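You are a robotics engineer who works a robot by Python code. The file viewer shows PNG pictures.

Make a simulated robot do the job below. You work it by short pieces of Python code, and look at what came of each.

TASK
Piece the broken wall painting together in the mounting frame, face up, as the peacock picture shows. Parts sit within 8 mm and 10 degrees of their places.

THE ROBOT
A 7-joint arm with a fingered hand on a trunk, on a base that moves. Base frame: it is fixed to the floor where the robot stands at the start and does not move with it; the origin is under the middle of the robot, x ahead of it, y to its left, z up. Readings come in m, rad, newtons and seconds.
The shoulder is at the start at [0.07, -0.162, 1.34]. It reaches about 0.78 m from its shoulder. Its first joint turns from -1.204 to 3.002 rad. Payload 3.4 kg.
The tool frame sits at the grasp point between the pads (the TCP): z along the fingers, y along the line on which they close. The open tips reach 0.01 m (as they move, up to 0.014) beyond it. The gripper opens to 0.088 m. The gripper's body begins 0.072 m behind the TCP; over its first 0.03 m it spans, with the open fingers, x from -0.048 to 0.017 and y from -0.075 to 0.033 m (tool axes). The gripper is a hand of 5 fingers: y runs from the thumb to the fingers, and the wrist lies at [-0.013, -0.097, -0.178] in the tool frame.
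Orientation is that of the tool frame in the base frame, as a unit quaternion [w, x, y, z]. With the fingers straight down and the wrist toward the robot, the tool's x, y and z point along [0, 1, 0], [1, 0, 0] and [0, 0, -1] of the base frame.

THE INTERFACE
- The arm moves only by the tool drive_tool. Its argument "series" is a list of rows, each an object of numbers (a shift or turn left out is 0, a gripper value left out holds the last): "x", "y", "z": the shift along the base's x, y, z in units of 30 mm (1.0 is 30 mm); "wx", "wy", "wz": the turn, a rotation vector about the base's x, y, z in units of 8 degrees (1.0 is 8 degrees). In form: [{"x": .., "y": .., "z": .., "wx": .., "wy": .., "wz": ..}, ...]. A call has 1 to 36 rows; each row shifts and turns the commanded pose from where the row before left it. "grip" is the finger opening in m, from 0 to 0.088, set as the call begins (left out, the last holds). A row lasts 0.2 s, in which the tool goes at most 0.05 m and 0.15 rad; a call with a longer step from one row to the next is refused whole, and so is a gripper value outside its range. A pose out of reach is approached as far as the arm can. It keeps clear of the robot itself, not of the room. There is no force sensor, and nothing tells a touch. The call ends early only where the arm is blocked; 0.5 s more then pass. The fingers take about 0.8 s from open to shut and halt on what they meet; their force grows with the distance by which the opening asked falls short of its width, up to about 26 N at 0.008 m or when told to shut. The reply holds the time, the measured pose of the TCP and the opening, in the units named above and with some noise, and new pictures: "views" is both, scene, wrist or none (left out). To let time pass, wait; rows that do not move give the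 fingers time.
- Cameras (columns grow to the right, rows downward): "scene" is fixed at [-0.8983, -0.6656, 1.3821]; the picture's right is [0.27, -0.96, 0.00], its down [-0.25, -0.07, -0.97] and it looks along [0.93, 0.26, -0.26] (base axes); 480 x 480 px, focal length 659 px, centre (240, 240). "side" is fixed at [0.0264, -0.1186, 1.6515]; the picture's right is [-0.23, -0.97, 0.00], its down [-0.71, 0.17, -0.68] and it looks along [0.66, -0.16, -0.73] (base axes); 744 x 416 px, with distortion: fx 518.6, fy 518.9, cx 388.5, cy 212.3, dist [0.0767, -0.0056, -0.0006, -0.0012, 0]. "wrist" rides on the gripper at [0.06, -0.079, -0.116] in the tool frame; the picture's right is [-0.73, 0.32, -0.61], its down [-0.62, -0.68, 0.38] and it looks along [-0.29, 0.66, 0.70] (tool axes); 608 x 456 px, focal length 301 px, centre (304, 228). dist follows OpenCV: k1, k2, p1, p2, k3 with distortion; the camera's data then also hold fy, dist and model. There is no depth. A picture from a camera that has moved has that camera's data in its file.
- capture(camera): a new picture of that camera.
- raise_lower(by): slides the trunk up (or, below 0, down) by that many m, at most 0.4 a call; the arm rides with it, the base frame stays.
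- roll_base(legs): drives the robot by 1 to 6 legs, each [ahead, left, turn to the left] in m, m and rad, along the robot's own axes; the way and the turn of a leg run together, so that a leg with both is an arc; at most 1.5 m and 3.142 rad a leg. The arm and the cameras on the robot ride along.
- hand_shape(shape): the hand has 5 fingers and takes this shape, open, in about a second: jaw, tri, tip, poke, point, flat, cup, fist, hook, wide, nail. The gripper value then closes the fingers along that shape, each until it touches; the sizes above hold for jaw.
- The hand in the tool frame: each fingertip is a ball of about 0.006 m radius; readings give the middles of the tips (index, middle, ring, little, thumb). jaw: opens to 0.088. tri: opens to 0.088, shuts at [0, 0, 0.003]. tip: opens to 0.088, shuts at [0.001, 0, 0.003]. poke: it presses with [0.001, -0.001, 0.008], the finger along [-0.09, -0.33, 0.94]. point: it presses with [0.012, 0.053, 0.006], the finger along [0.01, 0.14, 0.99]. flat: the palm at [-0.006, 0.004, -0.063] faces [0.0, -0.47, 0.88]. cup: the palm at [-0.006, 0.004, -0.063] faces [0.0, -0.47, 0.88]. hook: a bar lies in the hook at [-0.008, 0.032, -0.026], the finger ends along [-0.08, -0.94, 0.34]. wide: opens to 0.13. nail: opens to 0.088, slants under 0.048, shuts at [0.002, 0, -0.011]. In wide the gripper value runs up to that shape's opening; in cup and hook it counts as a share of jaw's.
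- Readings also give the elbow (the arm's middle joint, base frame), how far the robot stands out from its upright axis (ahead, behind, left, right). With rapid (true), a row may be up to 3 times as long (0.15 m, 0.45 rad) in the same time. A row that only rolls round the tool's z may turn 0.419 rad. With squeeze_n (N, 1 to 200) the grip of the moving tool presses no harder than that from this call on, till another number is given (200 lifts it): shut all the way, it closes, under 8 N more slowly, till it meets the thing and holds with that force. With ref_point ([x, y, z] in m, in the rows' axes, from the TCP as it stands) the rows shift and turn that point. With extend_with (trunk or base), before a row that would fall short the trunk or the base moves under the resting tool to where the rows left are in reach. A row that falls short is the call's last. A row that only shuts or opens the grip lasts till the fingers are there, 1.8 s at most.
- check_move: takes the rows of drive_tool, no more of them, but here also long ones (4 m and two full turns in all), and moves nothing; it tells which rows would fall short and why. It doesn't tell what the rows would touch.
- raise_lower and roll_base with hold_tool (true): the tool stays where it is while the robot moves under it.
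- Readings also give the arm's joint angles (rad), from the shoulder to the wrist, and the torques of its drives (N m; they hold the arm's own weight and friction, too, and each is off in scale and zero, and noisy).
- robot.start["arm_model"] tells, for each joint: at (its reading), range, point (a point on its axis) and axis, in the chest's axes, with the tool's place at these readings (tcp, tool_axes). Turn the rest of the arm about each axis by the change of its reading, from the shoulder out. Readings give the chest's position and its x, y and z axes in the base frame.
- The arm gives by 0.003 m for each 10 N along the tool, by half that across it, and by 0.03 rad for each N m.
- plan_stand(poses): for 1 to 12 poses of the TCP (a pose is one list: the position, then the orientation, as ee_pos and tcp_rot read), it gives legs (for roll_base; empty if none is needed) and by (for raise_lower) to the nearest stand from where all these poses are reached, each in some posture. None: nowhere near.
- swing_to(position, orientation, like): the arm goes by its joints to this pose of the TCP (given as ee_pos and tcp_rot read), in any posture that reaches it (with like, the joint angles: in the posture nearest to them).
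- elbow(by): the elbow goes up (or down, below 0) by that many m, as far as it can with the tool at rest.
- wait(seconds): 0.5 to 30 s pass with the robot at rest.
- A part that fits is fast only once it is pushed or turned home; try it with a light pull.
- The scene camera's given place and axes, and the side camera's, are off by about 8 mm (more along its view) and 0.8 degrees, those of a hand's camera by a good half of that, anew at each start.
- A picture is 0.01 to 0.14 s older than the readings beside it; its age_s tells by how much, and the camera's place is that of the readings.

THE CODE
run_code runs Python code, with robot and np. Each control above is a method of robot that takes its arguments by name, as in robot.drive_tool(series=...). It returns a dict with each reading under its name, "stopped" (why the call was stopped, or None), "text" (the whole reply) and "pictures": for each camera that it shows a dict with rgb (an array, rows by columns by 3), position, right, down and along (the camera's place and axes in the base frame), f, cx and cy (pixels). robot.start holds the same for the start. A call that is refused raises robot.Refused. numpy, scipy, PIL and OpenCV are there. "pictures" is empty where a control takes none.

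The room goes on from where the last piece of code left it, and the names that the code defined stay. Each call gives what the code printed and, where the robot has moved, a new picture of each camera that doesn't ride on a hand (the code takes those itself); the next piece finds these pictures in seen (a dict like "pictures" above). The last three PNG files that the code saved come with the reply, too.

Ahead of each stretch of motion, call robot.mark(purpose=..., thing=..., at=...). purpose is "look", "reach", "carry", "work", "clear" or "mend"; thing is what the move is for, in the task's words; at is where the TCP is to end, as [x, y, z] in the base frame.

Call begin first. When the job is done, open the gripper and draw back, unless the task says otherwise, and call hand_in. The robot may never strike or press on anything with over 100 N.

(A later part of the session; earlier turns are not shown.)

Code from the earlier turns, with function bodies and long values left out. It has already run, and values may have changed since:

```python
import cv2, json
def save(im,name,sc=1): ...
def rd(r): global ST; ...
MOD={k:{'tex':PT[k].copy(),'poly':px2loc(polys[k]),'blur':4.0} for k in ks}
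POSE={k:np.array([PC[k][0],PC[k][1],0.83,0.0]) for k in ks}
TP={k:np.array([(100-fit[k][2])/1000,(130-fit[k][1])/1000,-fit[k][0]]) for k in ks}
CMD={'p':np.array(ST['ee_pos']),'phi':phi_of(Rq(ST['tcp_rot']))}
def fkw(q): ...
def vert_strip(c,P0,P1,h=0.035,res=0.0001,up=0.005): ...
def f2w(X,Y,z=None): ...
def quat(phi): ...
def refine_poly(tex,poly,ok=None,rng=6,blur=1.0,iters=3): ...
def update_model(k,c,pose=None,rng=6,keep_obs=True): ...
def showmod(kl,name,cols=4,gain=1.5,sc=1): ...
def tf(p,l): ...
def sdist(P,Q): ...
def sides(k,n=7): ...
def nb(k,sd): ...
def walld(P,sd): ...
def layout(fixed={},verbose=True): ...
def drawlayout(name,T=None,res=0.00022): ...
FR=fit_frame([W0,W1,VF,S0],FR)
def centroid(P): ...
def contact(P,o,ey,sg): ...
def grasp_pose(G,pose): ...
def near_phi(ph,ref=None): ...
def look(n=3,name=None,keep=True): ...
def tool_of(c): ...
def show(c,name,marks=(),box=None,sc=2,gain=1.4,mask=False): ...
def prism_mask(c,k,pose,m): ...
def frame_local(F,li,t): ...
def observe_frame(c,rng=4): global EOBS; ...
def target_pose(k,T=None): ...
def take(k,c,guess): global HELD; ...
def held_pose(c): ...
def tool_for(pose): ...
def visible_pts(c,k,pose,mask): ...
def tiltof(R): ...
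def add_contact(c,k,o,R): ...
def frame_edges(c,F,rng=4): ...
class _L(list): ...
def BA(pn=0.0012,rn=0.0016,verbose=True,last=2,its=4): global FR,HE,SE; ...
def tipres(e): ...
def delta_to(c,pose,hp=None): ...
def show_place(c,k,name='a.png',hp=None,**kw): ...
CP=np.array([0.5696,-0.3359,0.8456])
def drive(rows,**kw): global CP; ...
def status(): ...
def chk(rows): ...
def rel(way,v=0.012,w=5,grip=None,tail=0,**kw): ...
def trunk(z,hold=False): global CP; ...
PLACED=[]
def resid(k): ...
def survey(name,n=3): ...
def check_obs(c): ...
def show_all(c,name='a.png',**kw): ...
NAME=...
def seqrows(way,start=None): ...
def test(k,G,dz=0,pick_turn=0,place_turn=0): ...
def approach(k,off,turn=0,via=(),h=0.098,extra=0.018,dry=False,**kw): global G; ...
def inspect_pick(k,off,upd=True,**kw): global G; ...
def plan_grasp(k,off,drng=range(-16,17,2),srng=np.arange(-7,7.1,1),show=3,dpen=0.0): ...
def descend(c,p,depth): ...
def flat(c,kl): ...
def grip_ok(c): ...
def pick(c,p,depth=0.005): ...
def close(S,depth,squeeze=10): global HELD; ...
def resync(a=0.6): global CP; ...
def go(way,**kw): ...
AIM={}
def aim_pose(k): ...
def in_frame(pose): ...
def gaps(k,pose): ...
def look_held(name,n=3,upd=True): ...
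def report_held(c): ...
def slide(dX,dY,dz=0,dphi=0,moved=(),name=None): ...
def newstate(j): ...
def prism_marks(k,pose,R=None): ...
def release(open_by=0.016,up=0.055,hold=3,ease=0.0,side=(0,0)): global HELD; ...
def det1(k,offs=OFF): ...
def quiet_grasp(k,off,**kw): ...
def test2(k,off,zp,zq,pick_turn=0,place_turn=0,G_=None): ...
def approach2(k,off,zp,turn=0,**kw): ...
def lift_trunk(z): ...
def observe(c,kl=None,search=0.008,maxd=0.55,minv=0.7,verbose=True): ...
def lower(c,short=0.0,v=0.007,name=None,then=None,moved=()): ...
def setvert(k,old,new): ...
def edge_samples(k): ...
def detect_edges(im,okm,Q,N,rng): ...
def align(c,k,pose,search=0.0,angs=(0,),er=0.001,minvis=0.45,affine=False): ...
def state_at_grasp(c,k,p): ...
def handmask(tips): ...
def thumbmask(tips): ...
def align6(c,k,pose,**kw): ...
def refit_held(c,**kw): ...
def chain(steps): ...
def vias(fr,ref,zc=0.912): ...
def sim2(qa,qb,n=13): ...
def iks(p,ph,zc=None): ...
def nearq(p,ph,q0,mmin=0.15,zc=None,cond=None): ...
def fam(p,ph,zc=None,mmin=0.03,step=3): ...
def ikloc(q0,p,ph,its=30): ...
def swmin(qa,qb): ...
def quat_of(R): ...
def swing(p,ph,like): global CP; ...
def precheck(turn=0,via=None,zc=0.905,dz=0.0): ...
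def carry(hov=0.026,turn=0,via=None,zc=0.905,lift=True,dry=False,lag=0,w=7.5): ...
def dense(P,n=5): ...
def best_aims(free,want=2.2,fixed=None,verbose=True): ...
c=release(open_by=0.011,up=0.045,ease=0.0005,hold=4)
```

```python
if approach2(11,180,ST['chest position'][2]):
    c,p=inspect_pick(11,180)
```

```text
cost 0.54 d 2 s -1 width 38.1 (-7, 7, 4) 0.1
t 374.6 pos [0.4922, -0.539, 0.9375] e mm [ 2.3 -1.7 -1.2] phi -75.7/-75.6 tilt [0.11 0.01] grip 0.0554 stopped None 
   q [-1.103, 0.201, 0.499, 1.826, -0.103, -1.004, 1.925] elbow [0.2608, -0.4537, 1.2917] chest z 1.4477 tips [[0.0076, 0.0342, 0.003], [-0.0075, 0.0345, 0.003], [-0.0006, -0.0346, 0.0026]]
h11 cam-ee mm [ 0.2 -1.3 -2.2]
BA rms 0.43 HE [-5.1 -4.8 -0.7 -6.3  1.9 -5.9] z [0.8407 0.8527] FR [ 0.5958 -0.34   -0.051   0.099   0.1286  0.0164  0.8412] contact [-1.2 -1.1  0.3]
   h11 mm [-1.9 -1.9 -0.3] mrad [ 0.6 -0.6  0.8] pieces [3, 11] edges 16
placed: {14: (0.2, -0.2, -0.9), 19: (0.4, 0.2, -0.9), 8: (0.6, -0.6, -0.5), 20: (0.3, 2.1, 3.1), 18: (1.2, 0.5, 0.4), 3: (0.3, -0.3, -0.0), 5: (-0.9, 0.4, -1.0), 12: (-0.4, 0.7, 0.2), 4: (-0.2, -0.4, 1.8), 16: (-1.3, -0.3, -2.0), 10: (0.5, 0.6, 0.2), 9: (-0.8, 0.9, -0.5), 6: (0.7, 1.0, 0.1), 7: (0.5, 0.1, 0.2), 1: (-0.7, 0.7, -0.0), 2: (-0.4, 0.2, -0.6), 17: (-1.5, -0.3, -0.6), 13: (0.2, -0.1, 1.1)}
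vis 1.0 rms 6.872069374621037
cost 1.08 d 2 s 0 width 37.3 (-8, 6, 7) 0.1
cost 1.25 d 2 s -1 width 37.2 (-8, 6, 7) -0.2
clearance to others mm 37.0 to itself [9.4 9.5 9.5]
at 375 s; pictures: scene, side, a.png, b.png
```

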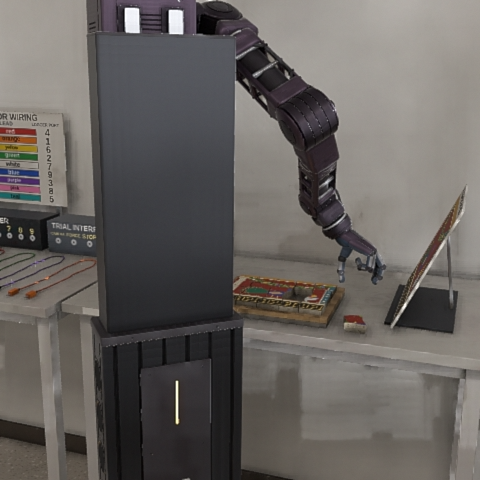

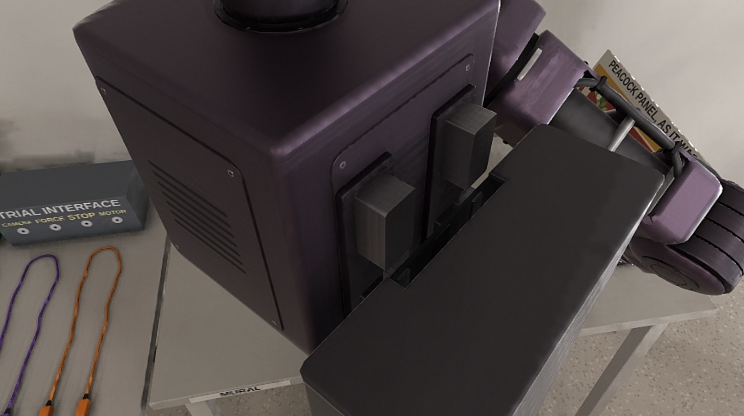

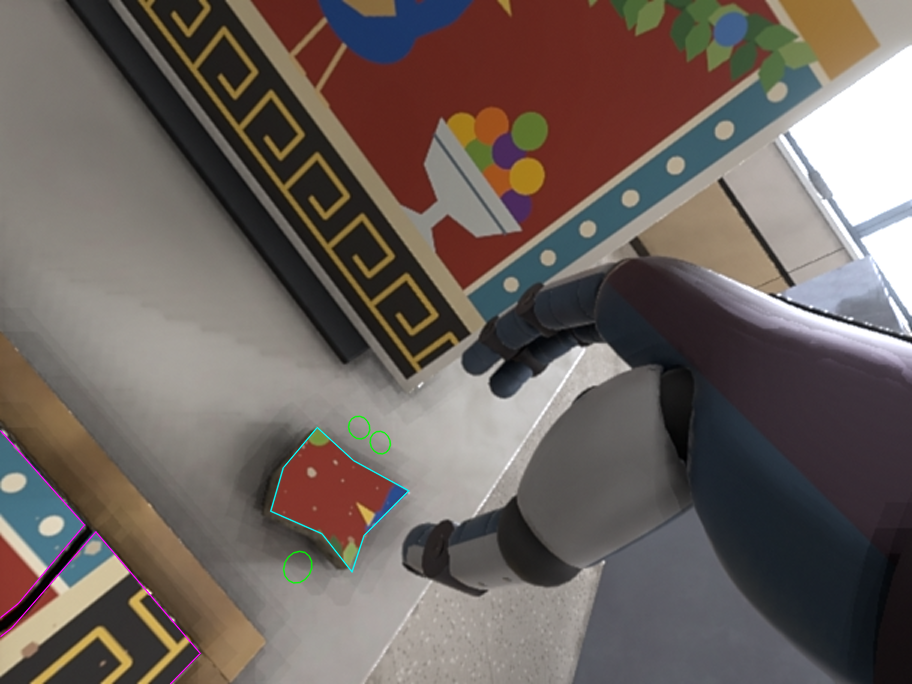

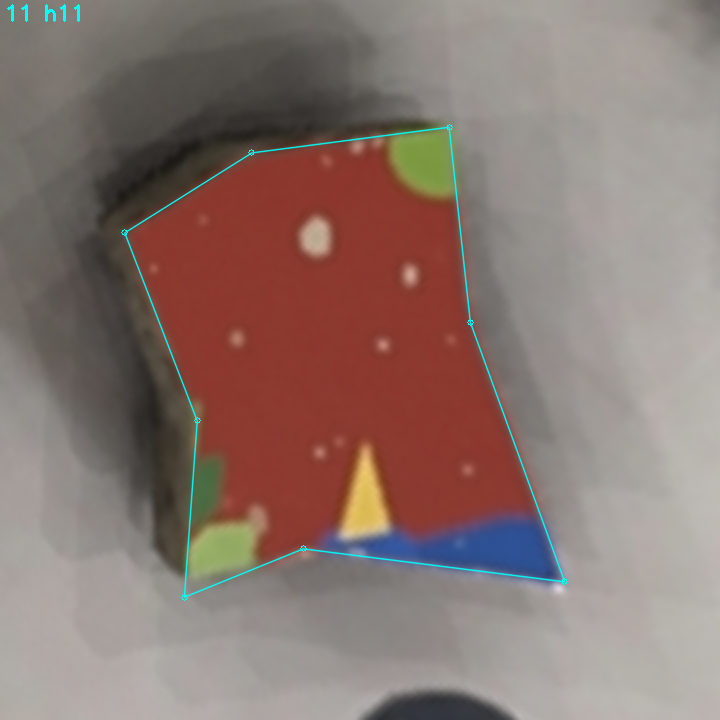

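```python
setvert(11,(184,597),(188,579)); setvert(11,(303,548),(338,551)); setvert(11,(197,420),(195,412)); setvert(11,(564,581),(564,584))
showmod([11],'b.png',cols=1,sc=3)
layout(); print({k:resid(k) for k in PLACED})
BAIM=best_aims([15,11]); best_aims([11])
G=plan_grasp(11,180,show=3)
def drawplan(name,extra={},cx=0.02,cy=-0.05,half=0.075,sc=6000):
    im=np.full((int(2*half*sc),)*2+(3,),255,np.uint8)
    f=lambda P:np.round(np.c_[(-(P[:,1]-cy)+half)*sc,(-(P[:,0]-cx)+half)*sc]*8).astype(np.int32)
    for j in PLACED:
        P=tf(in_frame(POSE[j]),MOD[j]['poly']); cv2.fillPoly(im,[f(P)],(200,200,200),cv2.LINE_AA,3); cv2.putText(im,str(j),tuple(int(v) for v in f(P.mean(0)[None])[0]//8),0,1,(0,0,0),2)
    for j,a in extra.items():
        cv2.polylines(im,[f(tf(TP[j]+np.array(a)*[.001,.001,np.pi/180],MOD[j]['poly']))],True,(255,0,0),1,cv2.LINE_AA,3)
    cv2.polylines(im,[f(np.array([[1,1],[1,-1],[-1,-1],[-1,1]])*FR[3:5])],True,(0,0,255),1,cv2.LINE_AA,3)
    save(im,name)
drawplan('a.png',BAIM,cx=0.015,cy=-0.06,half=0.085,sc=5500)
```

```text
gap [2.4847 1.4953] rms 0.23741250471708025
{14: (0.2, -0.1, -0.9), 19: (0.4, 0.3, -0.9), 8: (0.6, -0.7, -0.6), 20: (0.3, 2.0, 2.7), 18: (1.2, 0.5, 0.3), 3: (0.3, -0.4, -0.1), 5: (-0.9, 0.4, -0.9), 12: (-0.5, 0.8, 0.2), 4: (-0.2, -0.4, 1.8), 16: (-1.2, -0.4, -2.2), 10: (0.5, 0.6, 0.2), 9: (-0.8, 0.8, -0.5), 6: (0.7, 1.2, 0.5), 7: (0.5, 0.1, 0.2), 1: (-0.8, 0.7, 0.0), 2: (-0.5, 0.3, -0.6), 17: (-1.5, -0.1, -0.6), 13: (0.1, -0.1, 1.1)}
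15 (-0.9, 0.3, -0.0) {14: 1.5, 20: 2.7, 18: 1.2, 3: 3.5, 6: 4.1, 7: 1.5, 1: 1.7, 11: 1.2}
11 (-1.2, 2.1, -0.0) {14: 2.1, 20: 1.6, 18: 3.7, 16: 1.2, 9: 3.6, 6: 1.6, 15: 1.2}
11 (-3.2, 1.5, 1.0) {14: 2.2, 20: 2.1, 18: 2.4, 16: 2.8, 6: 2.1}
cost 1.45 d 2 s 0 width 37.2 (-7, 6, 8) -0.2
cost 1.51 d 2 s 1 width 37.4 (-7, 6, 8) 0.1
cost 1.53 d 4 s 0 width 37.1 (-9, 4, 6) 0.5
at 375 s; pictures: b.png, a.png
```

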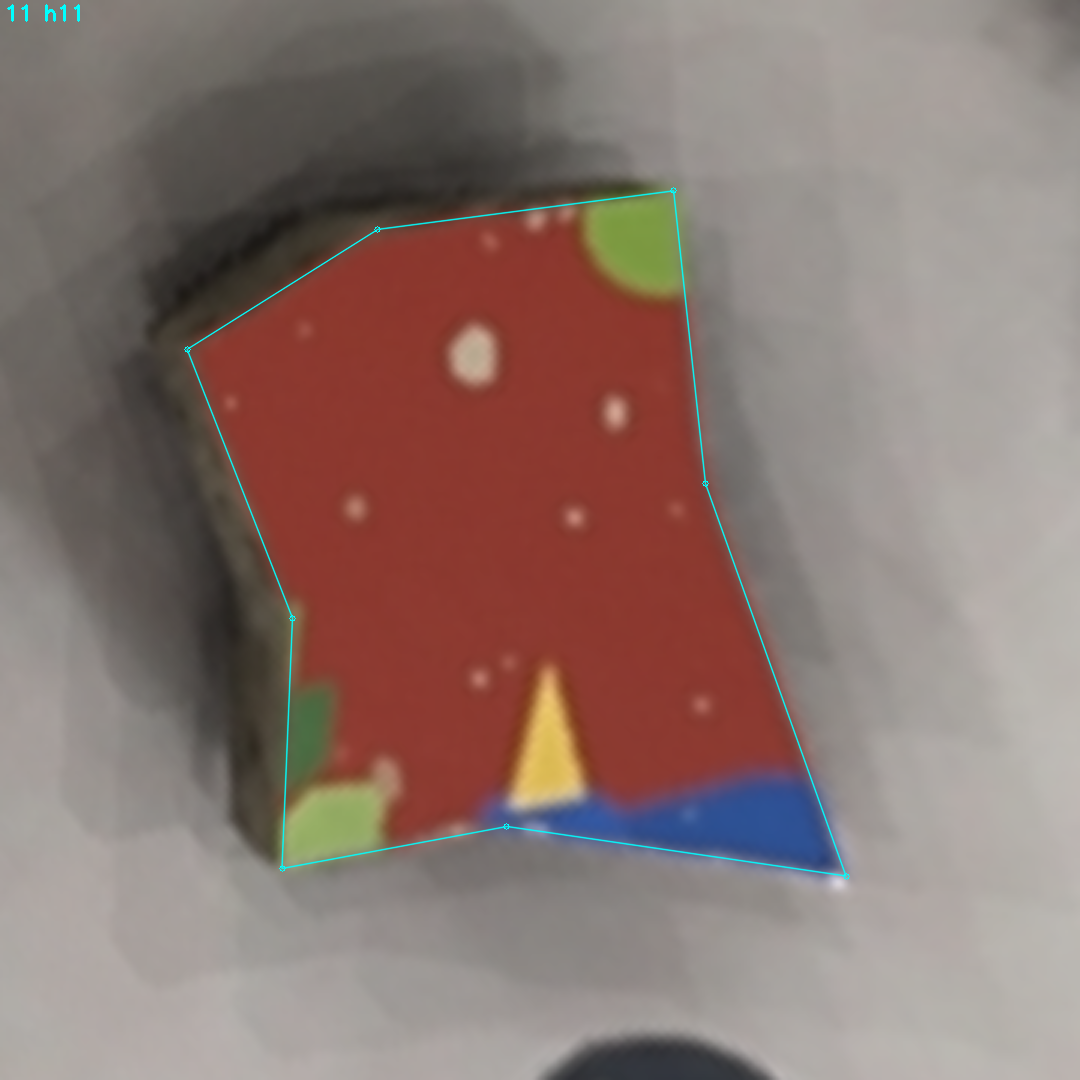

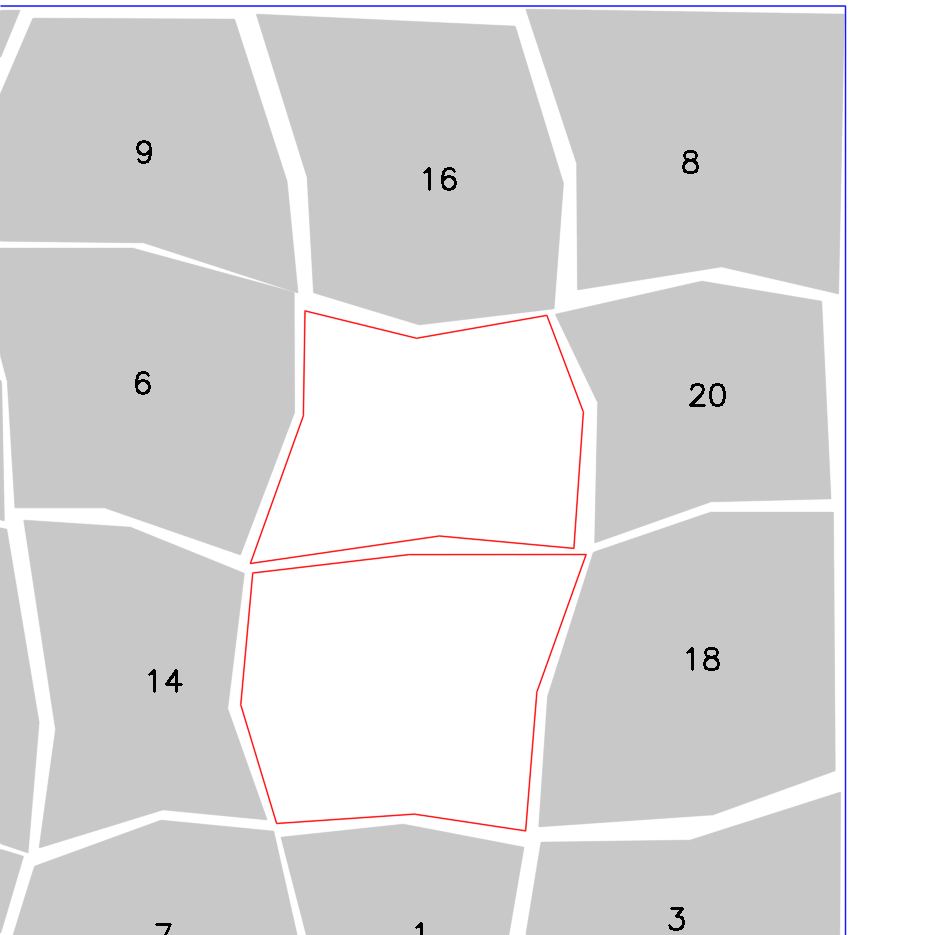

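```python
S=descend(c,p,0.0035)
if S and S['gap'].min()>0.0015 and 0.001<S['depth']<0.009:
    c=close(S,0.004); print(grip_ok(c)); refit_held(c,touch=True)
```

```text
descend [ 0.0017  0.0036 -0.0965] -0.7491799312061573
t 376.1 pos [0.4919, -0.5342, 0.8404] e mm [-1.1  0.6 -1. ] phi -76.2/-76.3 tilt [-0.01  0.11] grip 0.0554 stopped None 
   q [-0.838, 0.183, 0.433, 1.389, -0.272, -0.799, 1.993] elbow [0.2946, -0.418, 1.2266] chest z 1.4478 tips [[0.0076, 0.0342, 0.003], [-0.0075, 0.0345, 0.003], [-0.0006, -0.0346, 0.0026]]
g11 cam-ee mm [-1.5 -1.1 -0.9]
at grasp: offset in tool mm [0.1 2.3] depth [3.  3.  2.6] gap [ 7.5  7.7 11.8] tilt [ 0. -0.] rms 2.9 vis 0.83
t 378.1 pos [0.4921, -0.5343, 0.8407] e mm [-0.9  0.5 -0.7] phi -76.2/-76.3 tilt [0. 0.] grip 0.0333 stopped None 
   q [-0.838, 0.183, 0.433, 1.391, -0.272, -0.801, 1.993] elbow [0.2946, -0.418, 1.2266] chest z 1.4478 tips [[0.0069, 0.0217, 0.0035], [-0.0076, 0.0215, 0.0029], [-0.0003, -0.0238, 0.0022]]
c11 cam-ee mm [-1.4 -1.3 -0.7]
held: shift in tool [ 0.5 -3.5 -0.3] turn -0.2 depth [3.7 3.1 2.7] gap [-1.2 -1.8 -2.2] tilt [-0.   0.4] rms 4.3 vis 0.71
True
o [ 0.3  1.9 -0.1] depth [3.5 2.9 2.4] gap [-1.4 -1.9 -2.1] tilt [0.1 0.3] rms 4.2 vis 0.73
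at 378 s; pictures: scene, side, a.png
```

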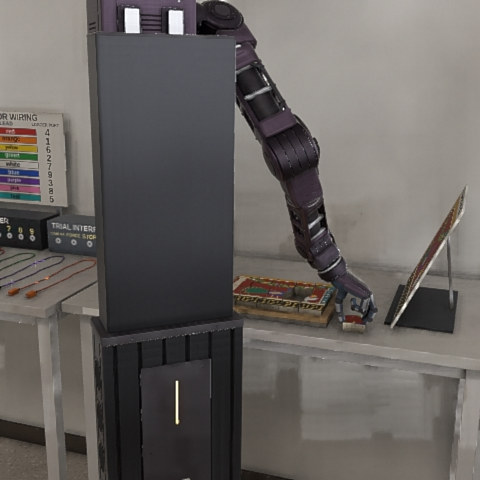

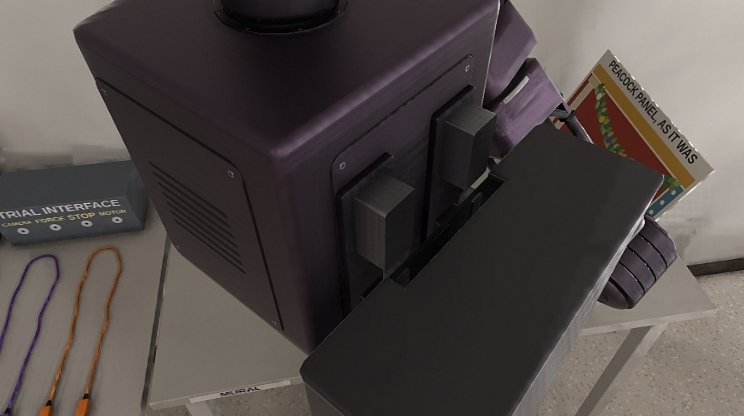

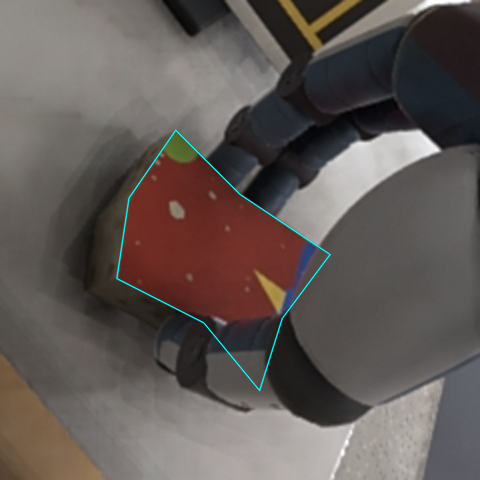

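```python
AIM[11]=(-2.4,1.7,0.4); print(gaps(11,aim_pose(11)))
tg,ph=tool_for(aim_pose(11)); turn=near_phi(ph,180)-near_phi(ph); print(turn)
robot.mark(purpose='carry',thing=NAME[11],at=[float(x) for x in tg])
if precheck(turn=turn) and go([(CP[0],CP[1],CP[2]+0.047,CMD['phi'])],v=0.02):
    c=look(3,'l11'); refit_held(c,touch=True); print(grip_ok(c))
    print(carry(0.027,lift=False,turn=turn,lag=16,w=8.2,dry=True))
```

```text
{14: 1.7, 8: 8.0, 20: 1.8, 18: 2.8, 16: 2.2, 9: 5.0, 6: 2.0}
360.0
phi -> 179 every row is in reach
t 380.0 pos [0.4904, -0.5351, 0.8883] e mm [-2.6 -0.3 -0.1] phi -76.2/-76.3 tilt [0. 0.] grip 0.0336 stopped None 
   q [-0.972, 0.188, 0.45, 1.623, -0.19, -0.915, 1.962] elbow [0.2742, -0.4386, 1.2579] chest z 1.4483 tips [[0.0069, 0.0217, 0.0035], [-0.0076, 0.0215, 0.0029], [-0.0003, -0.0238, 0.0022]]
l11 cam-ee mm [-0.5 -1.1 -0.7]
o [0.3 1.9 0.1] depth [3.  2.7 2.4] gap [-1.4 -1.9 -2.1] tilt [0.8 0.7] rms 4.2 vis 0.73
True
True
at 380 s; pictures: scene, side
```

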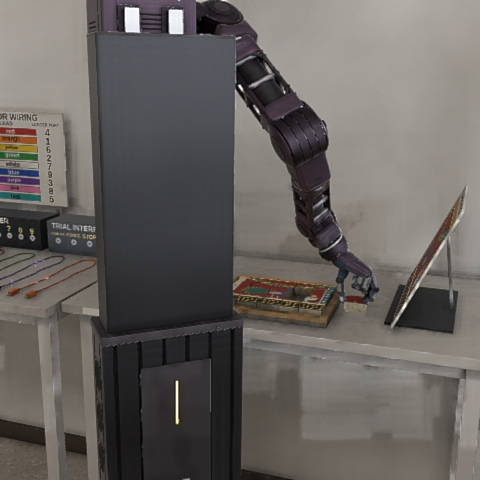

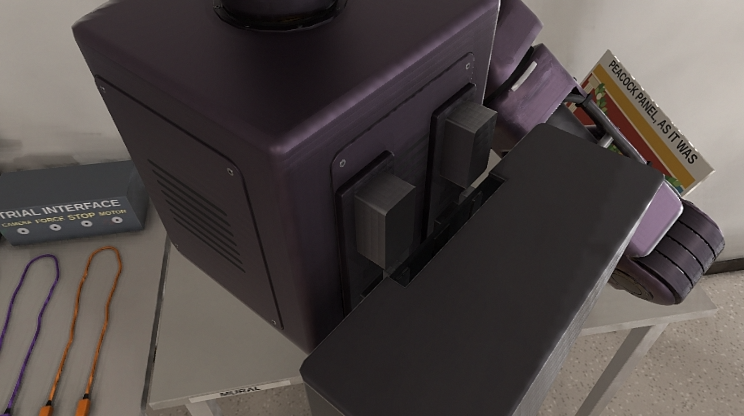

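```python
if carry(0.027,lift=False,turn=turn,lag=16,w=8.2):
    c=look_held('p11a'); show_place(c,11)
```

```text
t 387.1 pos [0.6115, -0.394, 0.8797] e mm [ 0.8 -0.3  0.3] phi 178.9/179.4 tilt [0.25 0.24] grip 0.033 stopped None 
   q [-0.162, 1.028, -0.665, 1.166, -1.555, 1.223, 0.375] elbow [0.5707, -0.4431, 1.2698] chest z 1.449 tips [[0.0068, 0.0213, 0.0032], [-0.0076, 0.0215, 0.0029], [-0.0003, -0.0238, 0.0022]]
p11a cam-ee mm [-0.6  2.1 -1.7]
BA rms 0.43 HE [-5.1 -4.8 -0.7 -6.3  1.9 -5.9] z [0.8407 0.8527] FR [ 0.5958 -0.34   -0.051   0.099   0.1286  0.0164  0.8412] contact [-1.2 -1.1  0.4]
   p11a mm [ 1.4 -0.1  0. ] mrad [ 0.3  0.4 -1.3] pieces [1, 3, 5, 8, 12, 16, 17, 18, 20] edges 23
in hand: moved [-0.2  0.4  0.7] tilt [0.6 0.4] rms 5.0 vis 0.73 depth [2.6 2.5 2. ] gap [-2.  -2.2 -1.8]
held piece: offset from place X,Y [-1.3  2.4] yaw 0.0 above seat 25.9 world tilt [-0.5 -0.8] gaps {14: 1.8, 8: 7.8, 20: 2.0, 18: 3.9, 16: 1.2, 9: 3.7, 6: 1.3}
at 387 s; pictures: scene, side, a.png
```

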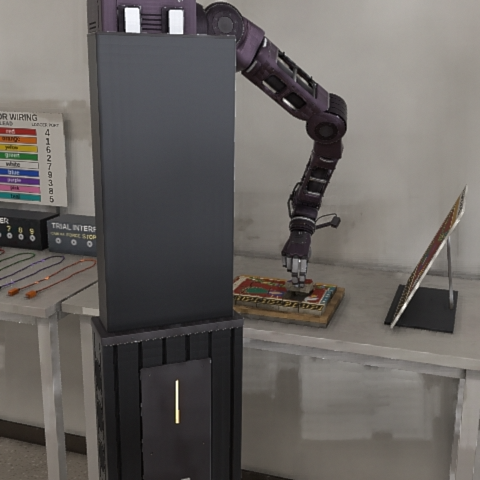

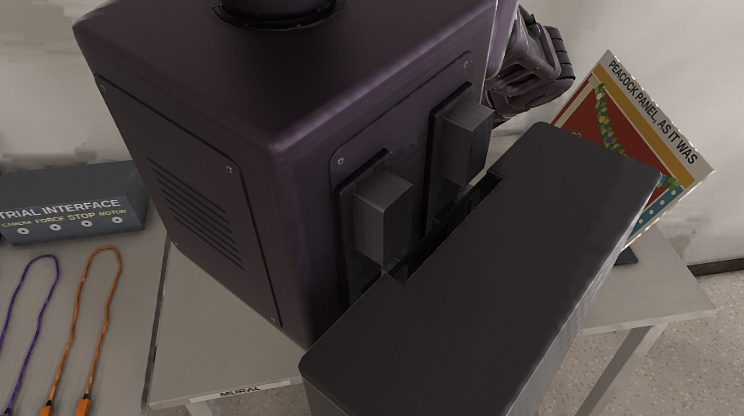

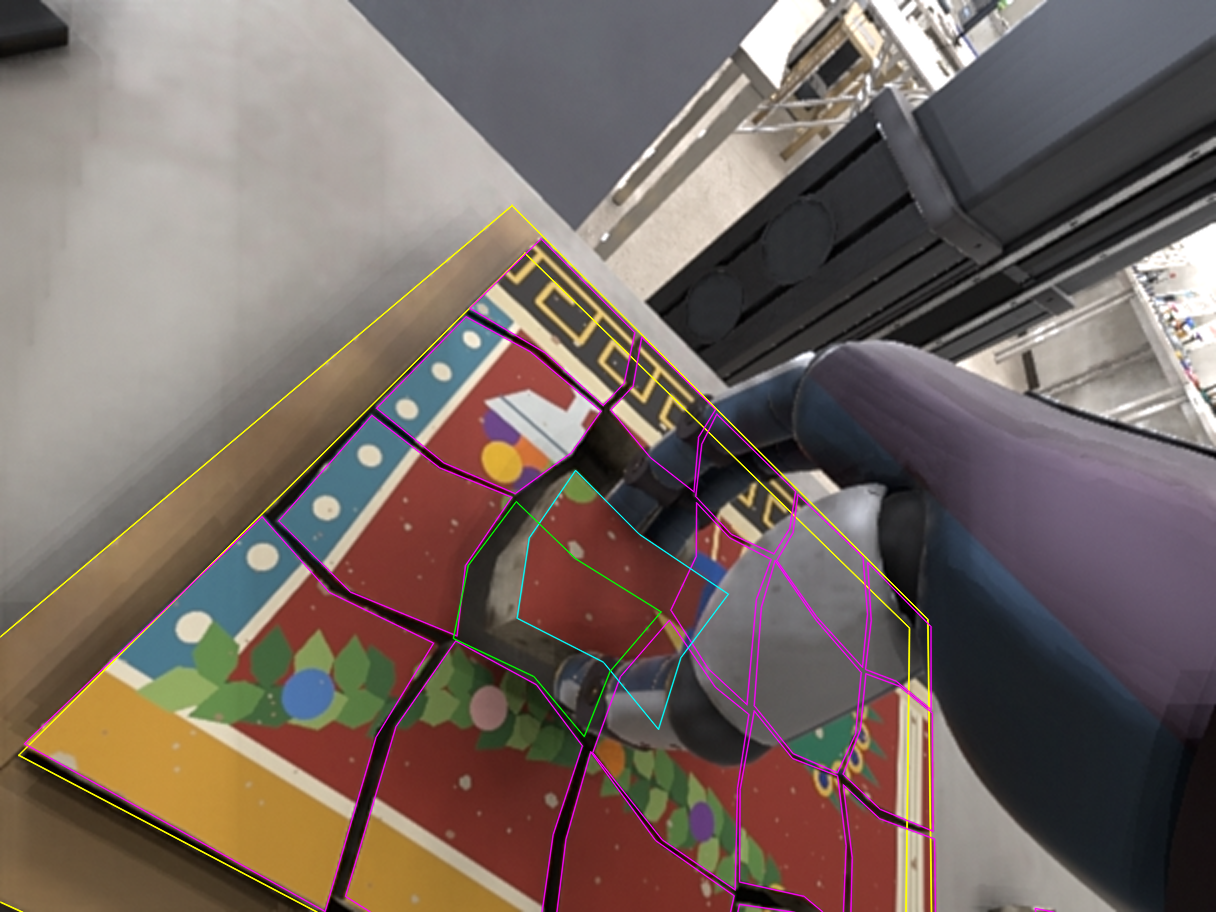

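```python
AIM[11]=(-2.0,1.8,0.3)
c=lower(c,0.0095,v=0.004,then=(2.5,-0.3),moved=[16,20]); show_place(c,11); print({k:resid(k) for k in (16,20,6,8)})
```

```text
lower [ -0.7  -0.6 -16.4] 0.3 aimed gaps {14: 1.8, 8: 7.8, 20: 1.7, 18: 3.1, 16: 1.9, 9: 4.6, 6: 1.9}
t 388.7 pos [0.6132, -0.395, 0.8636] e mm [ 0.2 -0.1  0.5] phi 179.4/179.7 tilt [ 0.16 -0.16] grip 0.0333 stopped None 
   q [-0.119, 0.972, -0.684, 1.065, -1.583, 1.229, 0.325] elbow [0.5662, -0.4304, 1.259] chest z 1.449 tips [[0.008, 0.0217, 0.0037], [-0.0076, 0.0215, 0.0029], [-0.0003, -0.0238, 0.0022]]
p11b cam-ee mm [-1.7 -0.  -0.7]
BA rms 0.43 HE [-5.1 -4.8 -0.7 -6.3  1.9 -5.9] z [0.8407 0.8527] FR [ 0.5958 -0.34   -0.051   0.099   0.1286  0.0164  0.8412] contact [-1.2 -1.1  0.4]
   p11b mm [-0.2 -0.6 -0.6] mrad [ 1.6  0.1 -0.9] pieces [3, 8, 12, 16, 17, 18, 20] edges 23
in hand: moved [ 0.5 -0.1 -0.2] tilt [-0.   0.2] rms 4.9 vis 0.74 depth [3.5 2.7 2.1] gap [-1.6 -2.1 -1.9]
held piece: offset from place X,Y [-1.1 -0.5] yaw 0.2 above seat 9.8 world tilt [-0.4  0.2] gaps {14: 4.2, 8: 5.6, 20: 1.0, 18: 1.4, 16: 1.5, 9: 5.1, 6: 4.1}
{16: (-1.1, -0.3, -1.9), 20: (0.6, 0.7, 1.6), 6: (0.7, 1.2, 0.5), 8: (0.6, -0.7, -0.6)}
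at 389 s; pictures: scene, side, a.png
```

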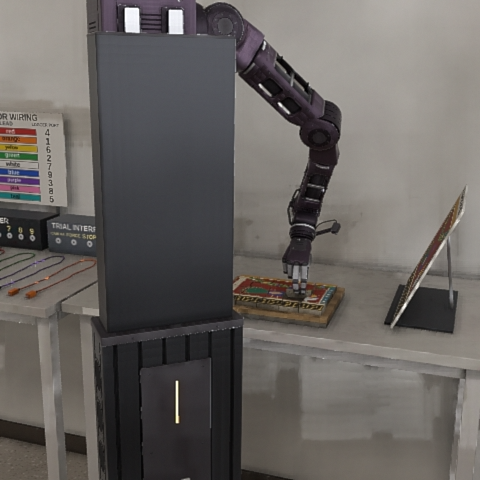

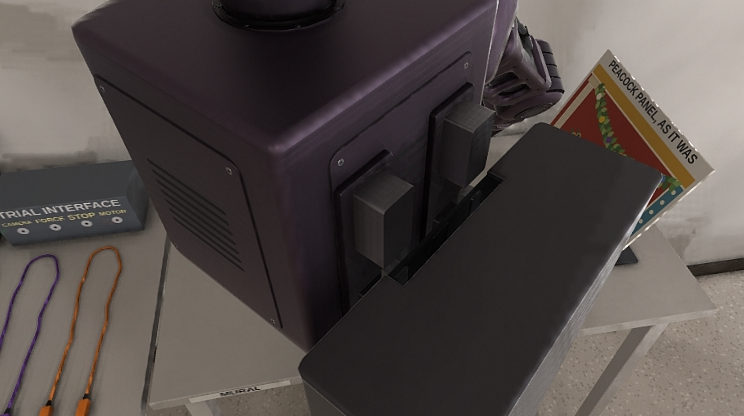

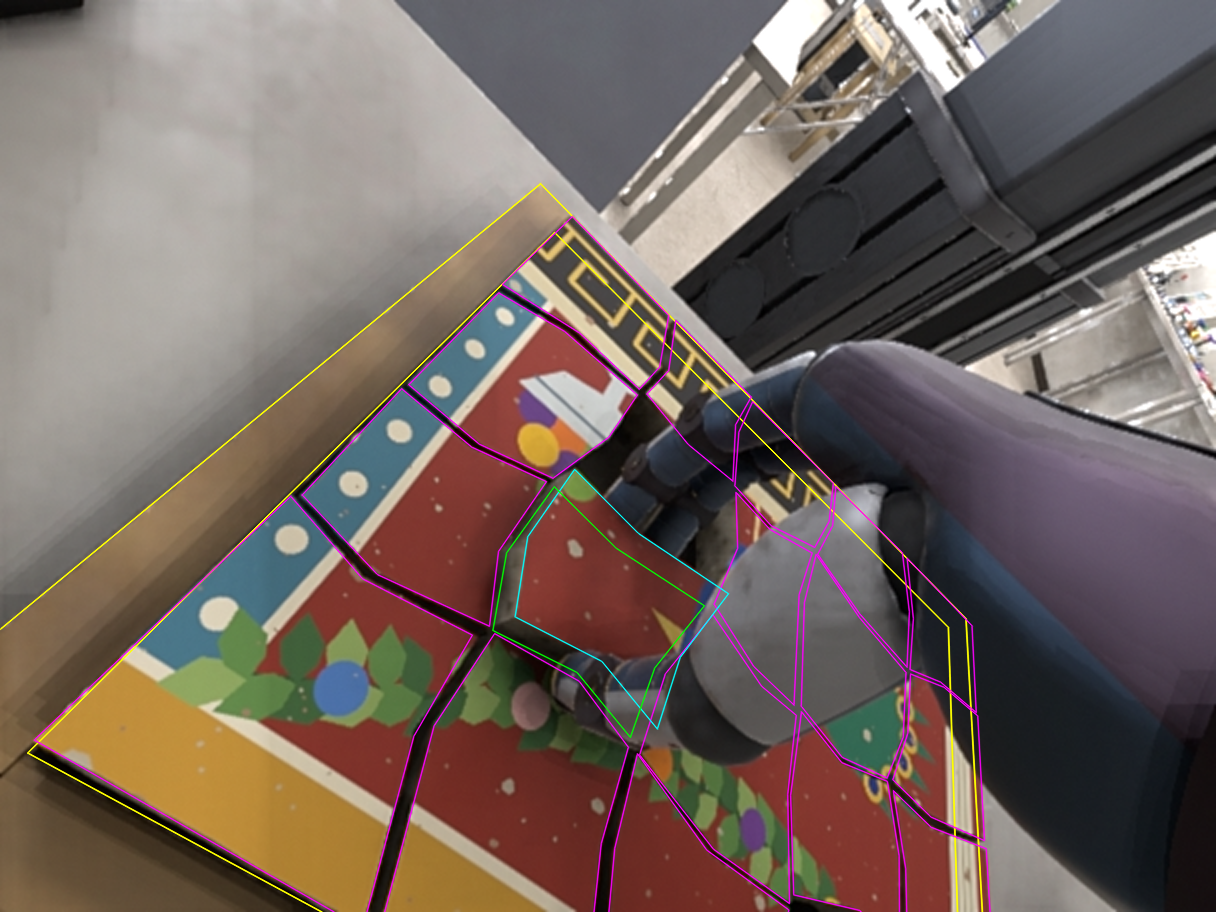

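```python
c=slide(2.2,1.0,0,0,moved=[16,20]); show_place(c,11); print({k:resid(k) for k in (16,20,6,8)})
```

```text
t 389.4 pos [0.6151, -0.3948, 0.864] e mm [-0.1 -0.8  0.9] phi 179.4/179.7 tilt [ 0.16 -0.16] grip 0.0333 stopped None 
   q [-0.108, 0.969, -0.684, 1.051, -1.583, 1.236, 0.318] elbow [0.5648, -0.4271, 1.258] chest z 1.4489 tips [[0.008, 0.0217, 0.0037], [-0.0076, 0.0215, 0.0029], [0.0015, -0.0239, 0.0022]]
p11c cam-ee mm [-2.1 -0.2 -1.8]
BA rms 0.43 HE [-5.1 -4.8 -0.7 -6.3  1.9 -5.9] z [0.8407 0.8527] FR [ 0.5958 -0.34   -0.051   0.099   0.1287  0.0164  0.8413] contact [-1.1 -1.1  0.4]
   p11c mm [ 0.8 -0.6 -0.4] mrad [0.4 0.2 0.6] pieces [3, 8, 12, 16, 17, 18, 20] edges 24
in hand: moved [ 0.2  0.  -0.2] tilt [-0.1  0.4] rms 4.9 vis 0.73 depth [3.6 2.8 2.4] gap [-1.6 -2.  -2. ]
held piece: offset from place X,Y [ 1.6 -0.5] yaw -0.1 above seat 10.0 world tilt [-0.6  0.3] gaps {14: 6.0, 8: 3.6, 20: 1.0, 18: 3.6, 16: 0.7, 9: 4.1, 6: 3.3}
{16: (0.5, -0.4, -1.5), 20: (1.0, 0.5, -0.1), 6: (0.7, 1.2, 0.5), 8: (0.6, -0.7, -0.6)}
at 389 s; pictures: scene, side, a.png
```

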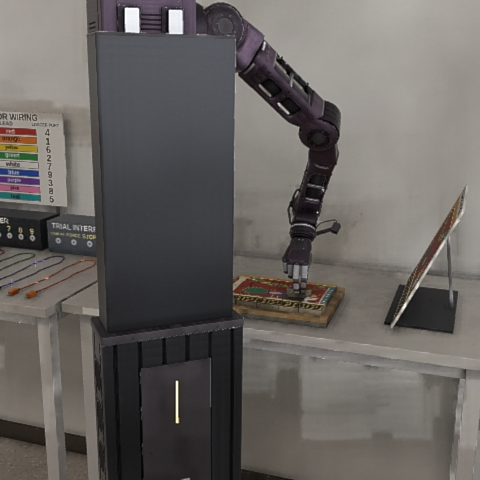

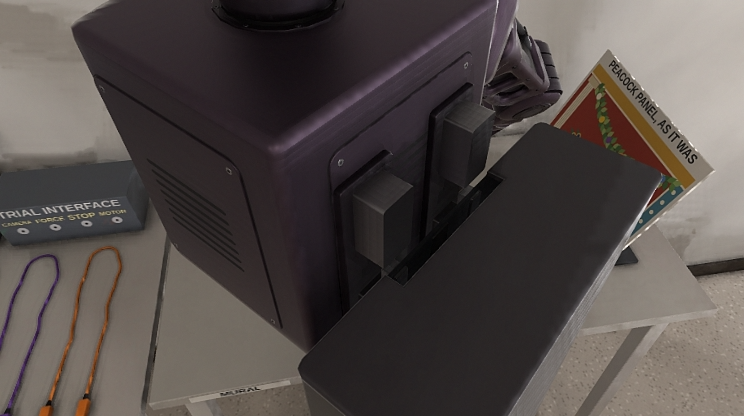

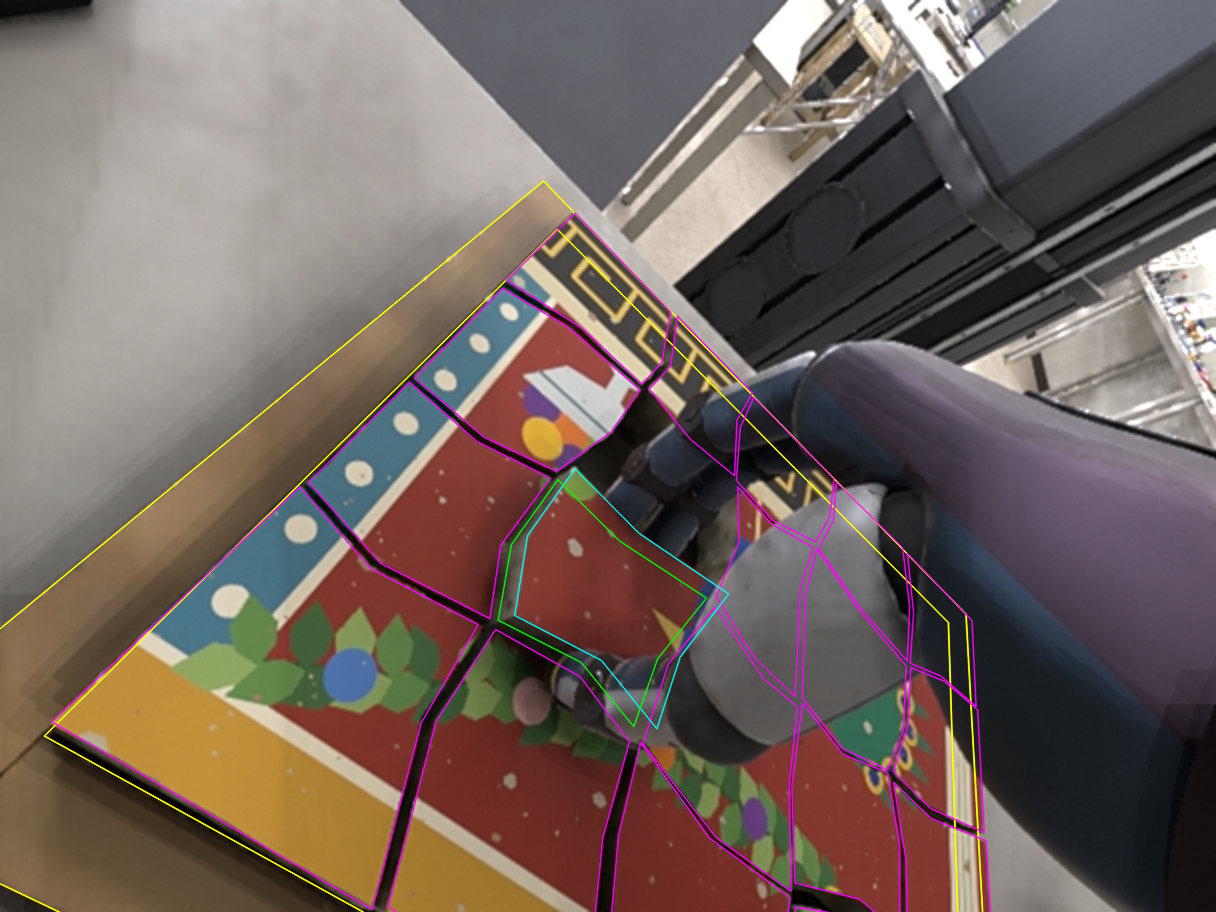

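```python
for j in (16,20): newstate(j)
c=release(open_by=0.011,up=0.05,ease=0.0,hold=4); show_all(c); flat(c,[16,20,18])
BAIM=best_aims([15])
for zp in (1.40,1.42,1.449): test2(15,90,zp,1.449); test2(15,0,zp,1.449)
```

```text
t 392.1 pos [0.6136, -0.3935, 0.9114] e mm [-0.6  0.2 -0.7] phi 179.4/179.7 tilt [-0.   -0.16] grip 0.0441 stopped None 
   q [-0.222, 1.141, -0.648, 1.332, -1.511, 1.213, 0.454] elbow [0.5778, -0.457, 1.3015] chest z 1.4489 tips [[0.0072, 0.0281, 0.0028], [-0.0072, 0.0285, 0.0026], [-0.0002, -0.0289, 0.0018]]
r11 cam-ee mm [-0.6  0.9 -0.7]
BA rms 0.42 HE [-5.1 -4.8 -0.7 -6.3  1.9 -5.9] z [0.8407 0.8527] FR [ 0.5958 -0.34   -0.051   0.099   0.1286  0.0164  0.8413] contact [-1.1 -1.   0.4]
   r11 mm [ 0.9 -0.3  0.4] mrad [ 0.6  0.7 -0.5] pieces [1, 3, 5, 8, 9, 11, 12, 14, 16, 17, 18, 20] edges 26
placed: {14: (0.2, -0.1, -0.9), 19: (0.4, 0.3, -1.0), 8: (0.6, -0.7, -0.6), 20: (1.0, 0.6, -0.1), 18: (1.2, 0.5, 0.3), 3: (0.3, -0.4, -0.1), 5: (-0.9, 0.4, -0.9), 12: (-0.5, 0.8, 0.3), 4: (-0.2, -0.4, 1.8), 16: (0.7, -0.4, -1.5), 10: (0.5, 0.6, 0.2), 9: (-0.8, 0.8, -0.5), 6: (0.7, 1.2, 0.5), 7: (0.5, 0.1, 0.2), 1: (-0.8, 0.7, 0.0), 2: (-0.5, 0.3, -0.6), 17: (-1.5, -0.1, -0.6), 13: (0.1, -0.0, 1.1), 11: (0.9, 0.8, -2.0)}
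  piece 11 dz mm 0.9 tilt [0.6 0.5] rms 1.6 vis 0.97
gaps {14: 5.3, 8: 4.9, 20: 1.8, 18: 3.5, 16: 1.9, 9: 3.6, 6: 1.7}
  piece 16 dz mm 0.1 tilt [ 0.3 -0.2] rms 3.0 vis 0.91
  piece 20 dz mm -0.6 tilt [0.8 0.4] rms 1.8 vis 1.00
  piece 18 dz mm -0.3 tilt [0.2 0. ] rms 2.3 vis 1.00
15 (-0.3, 0.2, 0.4) {14: 1.5, 20: 3.4, 18: 1.5, 3: 3.8, 6: 3.8, 7: 2.0, 1: 2.3, 11: 1.5}
15 trunk 1.4 1.449 phi 180 -> 171 -> 81 every row is in reach
15 trunk 1.4 1.449 phi 180 -> 90 -> 0 would fall short: row 5 (row 5: the arm would meet the robot's body; short by 0.025 m and 0.122 rad; another posture of the arm reaches the last pose;
15 trunk 1.42 1.449 phi 180 -> 171 -> 81 every row is in reach
15 trunk 1.42 1.449 phi 180 -> 90 -> 0 every row is in reach
15 trunk 1.449 1.449 phi 180 -> 171 -> 81 every row is in reach
15 trunk 1.449 1.449 phi 180 -> 90 -> 0 every row is in reach
at 392 s; pictures: scene, side, a.png
```

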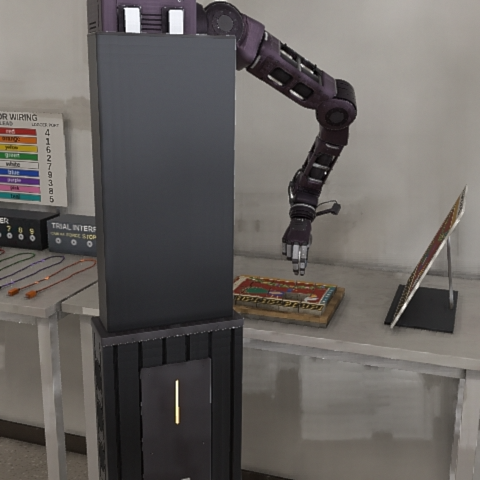

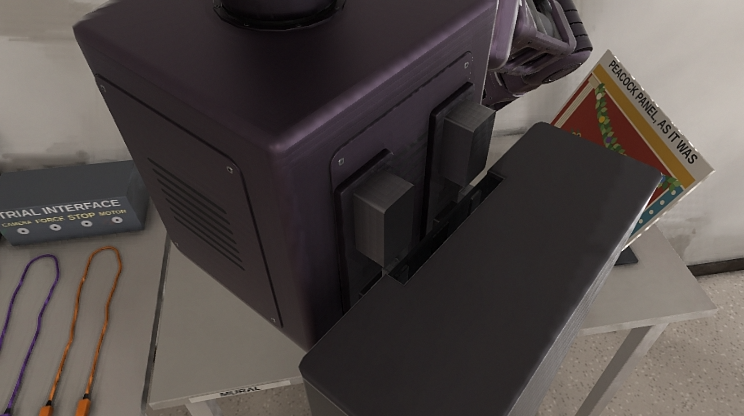

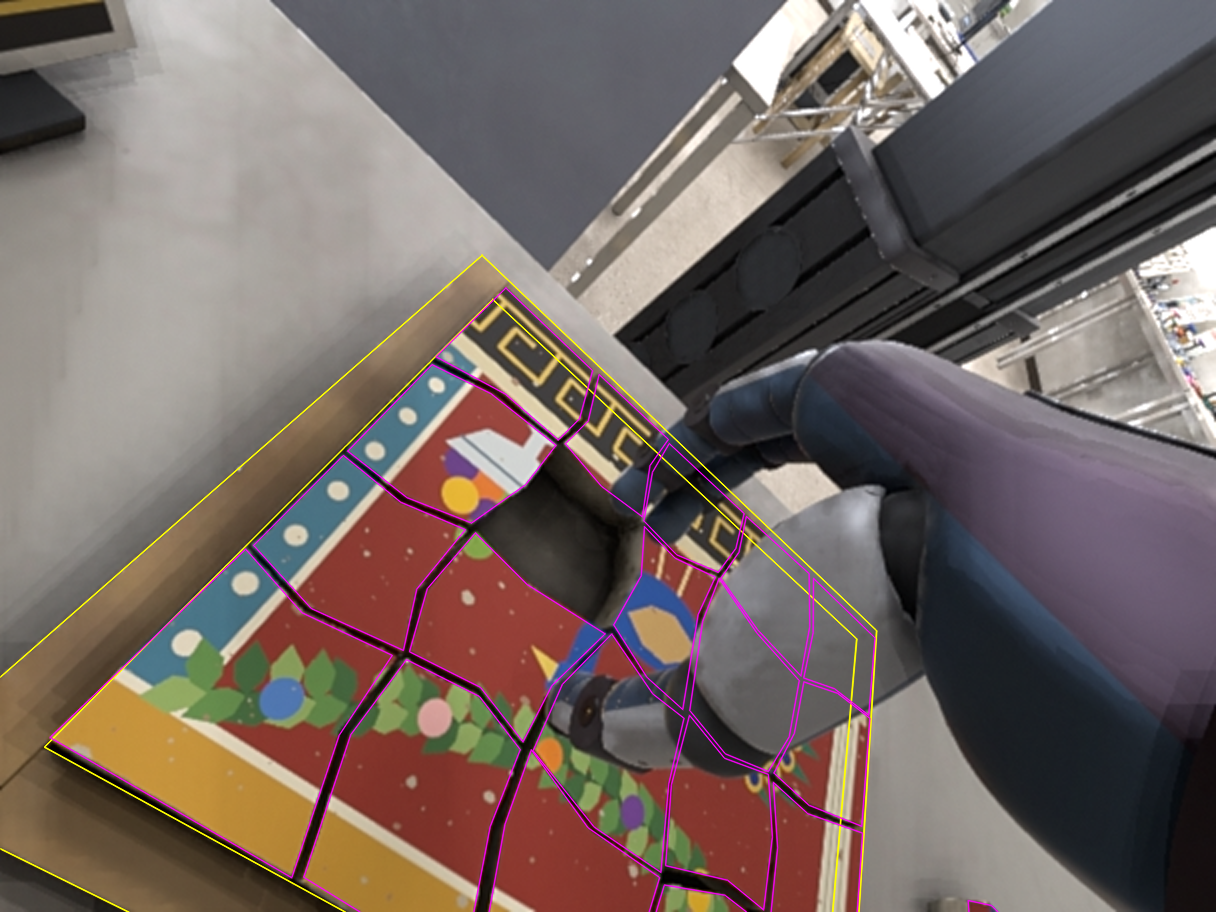

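```python
if approach2(15,90,ST['chest position'][2]):
    c,p=inspect_pick(15,90)
```

```text
cost 0.20 d -6 s 0 width 53.4 (1, 1, 1) -0.2
t 395.8 pos [0.6166, -0.0859, 0.9381] e mm [ 2.9 -0.3 -0.6] phi 170.7/170.9 tilt [-0.07  0.09] grip 0.0698 stopped None 
   q [0.571, 0.759, -1.223, 1.428, -1.545, 1.232, 1.25] elbow [0.6433, -0.3002, 1.2491] chest z 1.4484 tips [[0.0073, 0.0404, 0.0027], [-0.0072, 0.0412, 0.0023], [0.0, -0.0427, 0.0019]]
h15 cam-ee mm [-1.1  1.7 -0.3]
BA rms 0.42 HE [-5.1 -4.8 -0.7 -6.3  1.9 -5.9] z [0.8407 0.8527] FR [ 0.5958 -0.34   -0.051   0.099   0.1286  0.0164  0.8413] contact [-1.1 -1.   0.4]
   h15 mm [-0.   1.5  0.4] mrad [-0.5  0.  -0.7] pieces [5, 13, 15, 19] edges 9
placed: {14: (0.2, -0.1, -0.9), 19: (0.3, 0.3, -0.9), 8: (0.6, -0.7, -0.6), 20: (1.0, 0.6, -0.1), 18: (1.2, 0.5, 0.3), 3: (0.3, -0.4, -0.1), 5: (-0.9, 0.4, -1.0), 12: (-0.5, 0.8, 0.3), 4: (-0.2, -0.4, 1.8), 16: (0.7, -0.4, -1.5), 10: (0.5, 0.6, 0.2), 9: (-0.8, 0.8, -0.5), 6: (0.7, 1.2, 0.5), 7: (0.5, 0.1, 0.2), 1: (-0.8, 0.7, 0.0), 2: (-0.5, 0.3, -0.6), 17: (-1.5, -0.1, -0.6), 13: (0.1, -0.0, 1.2), 11: (0.9, 0.8, -2.0)}
vis 1.0 rms 4.3484507490010404
cost 0.81 d -6 s 2 width 53.0 (6, 0, 2) -0.1
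cost 1.28 d -8 s 1 width 53.1 (2, 2, 4) -0.6
clearance to others mm 114.7 to itself [7.9 7.8 7.8]
at 396 s; pictures: scene, side, a.png, b.png
```

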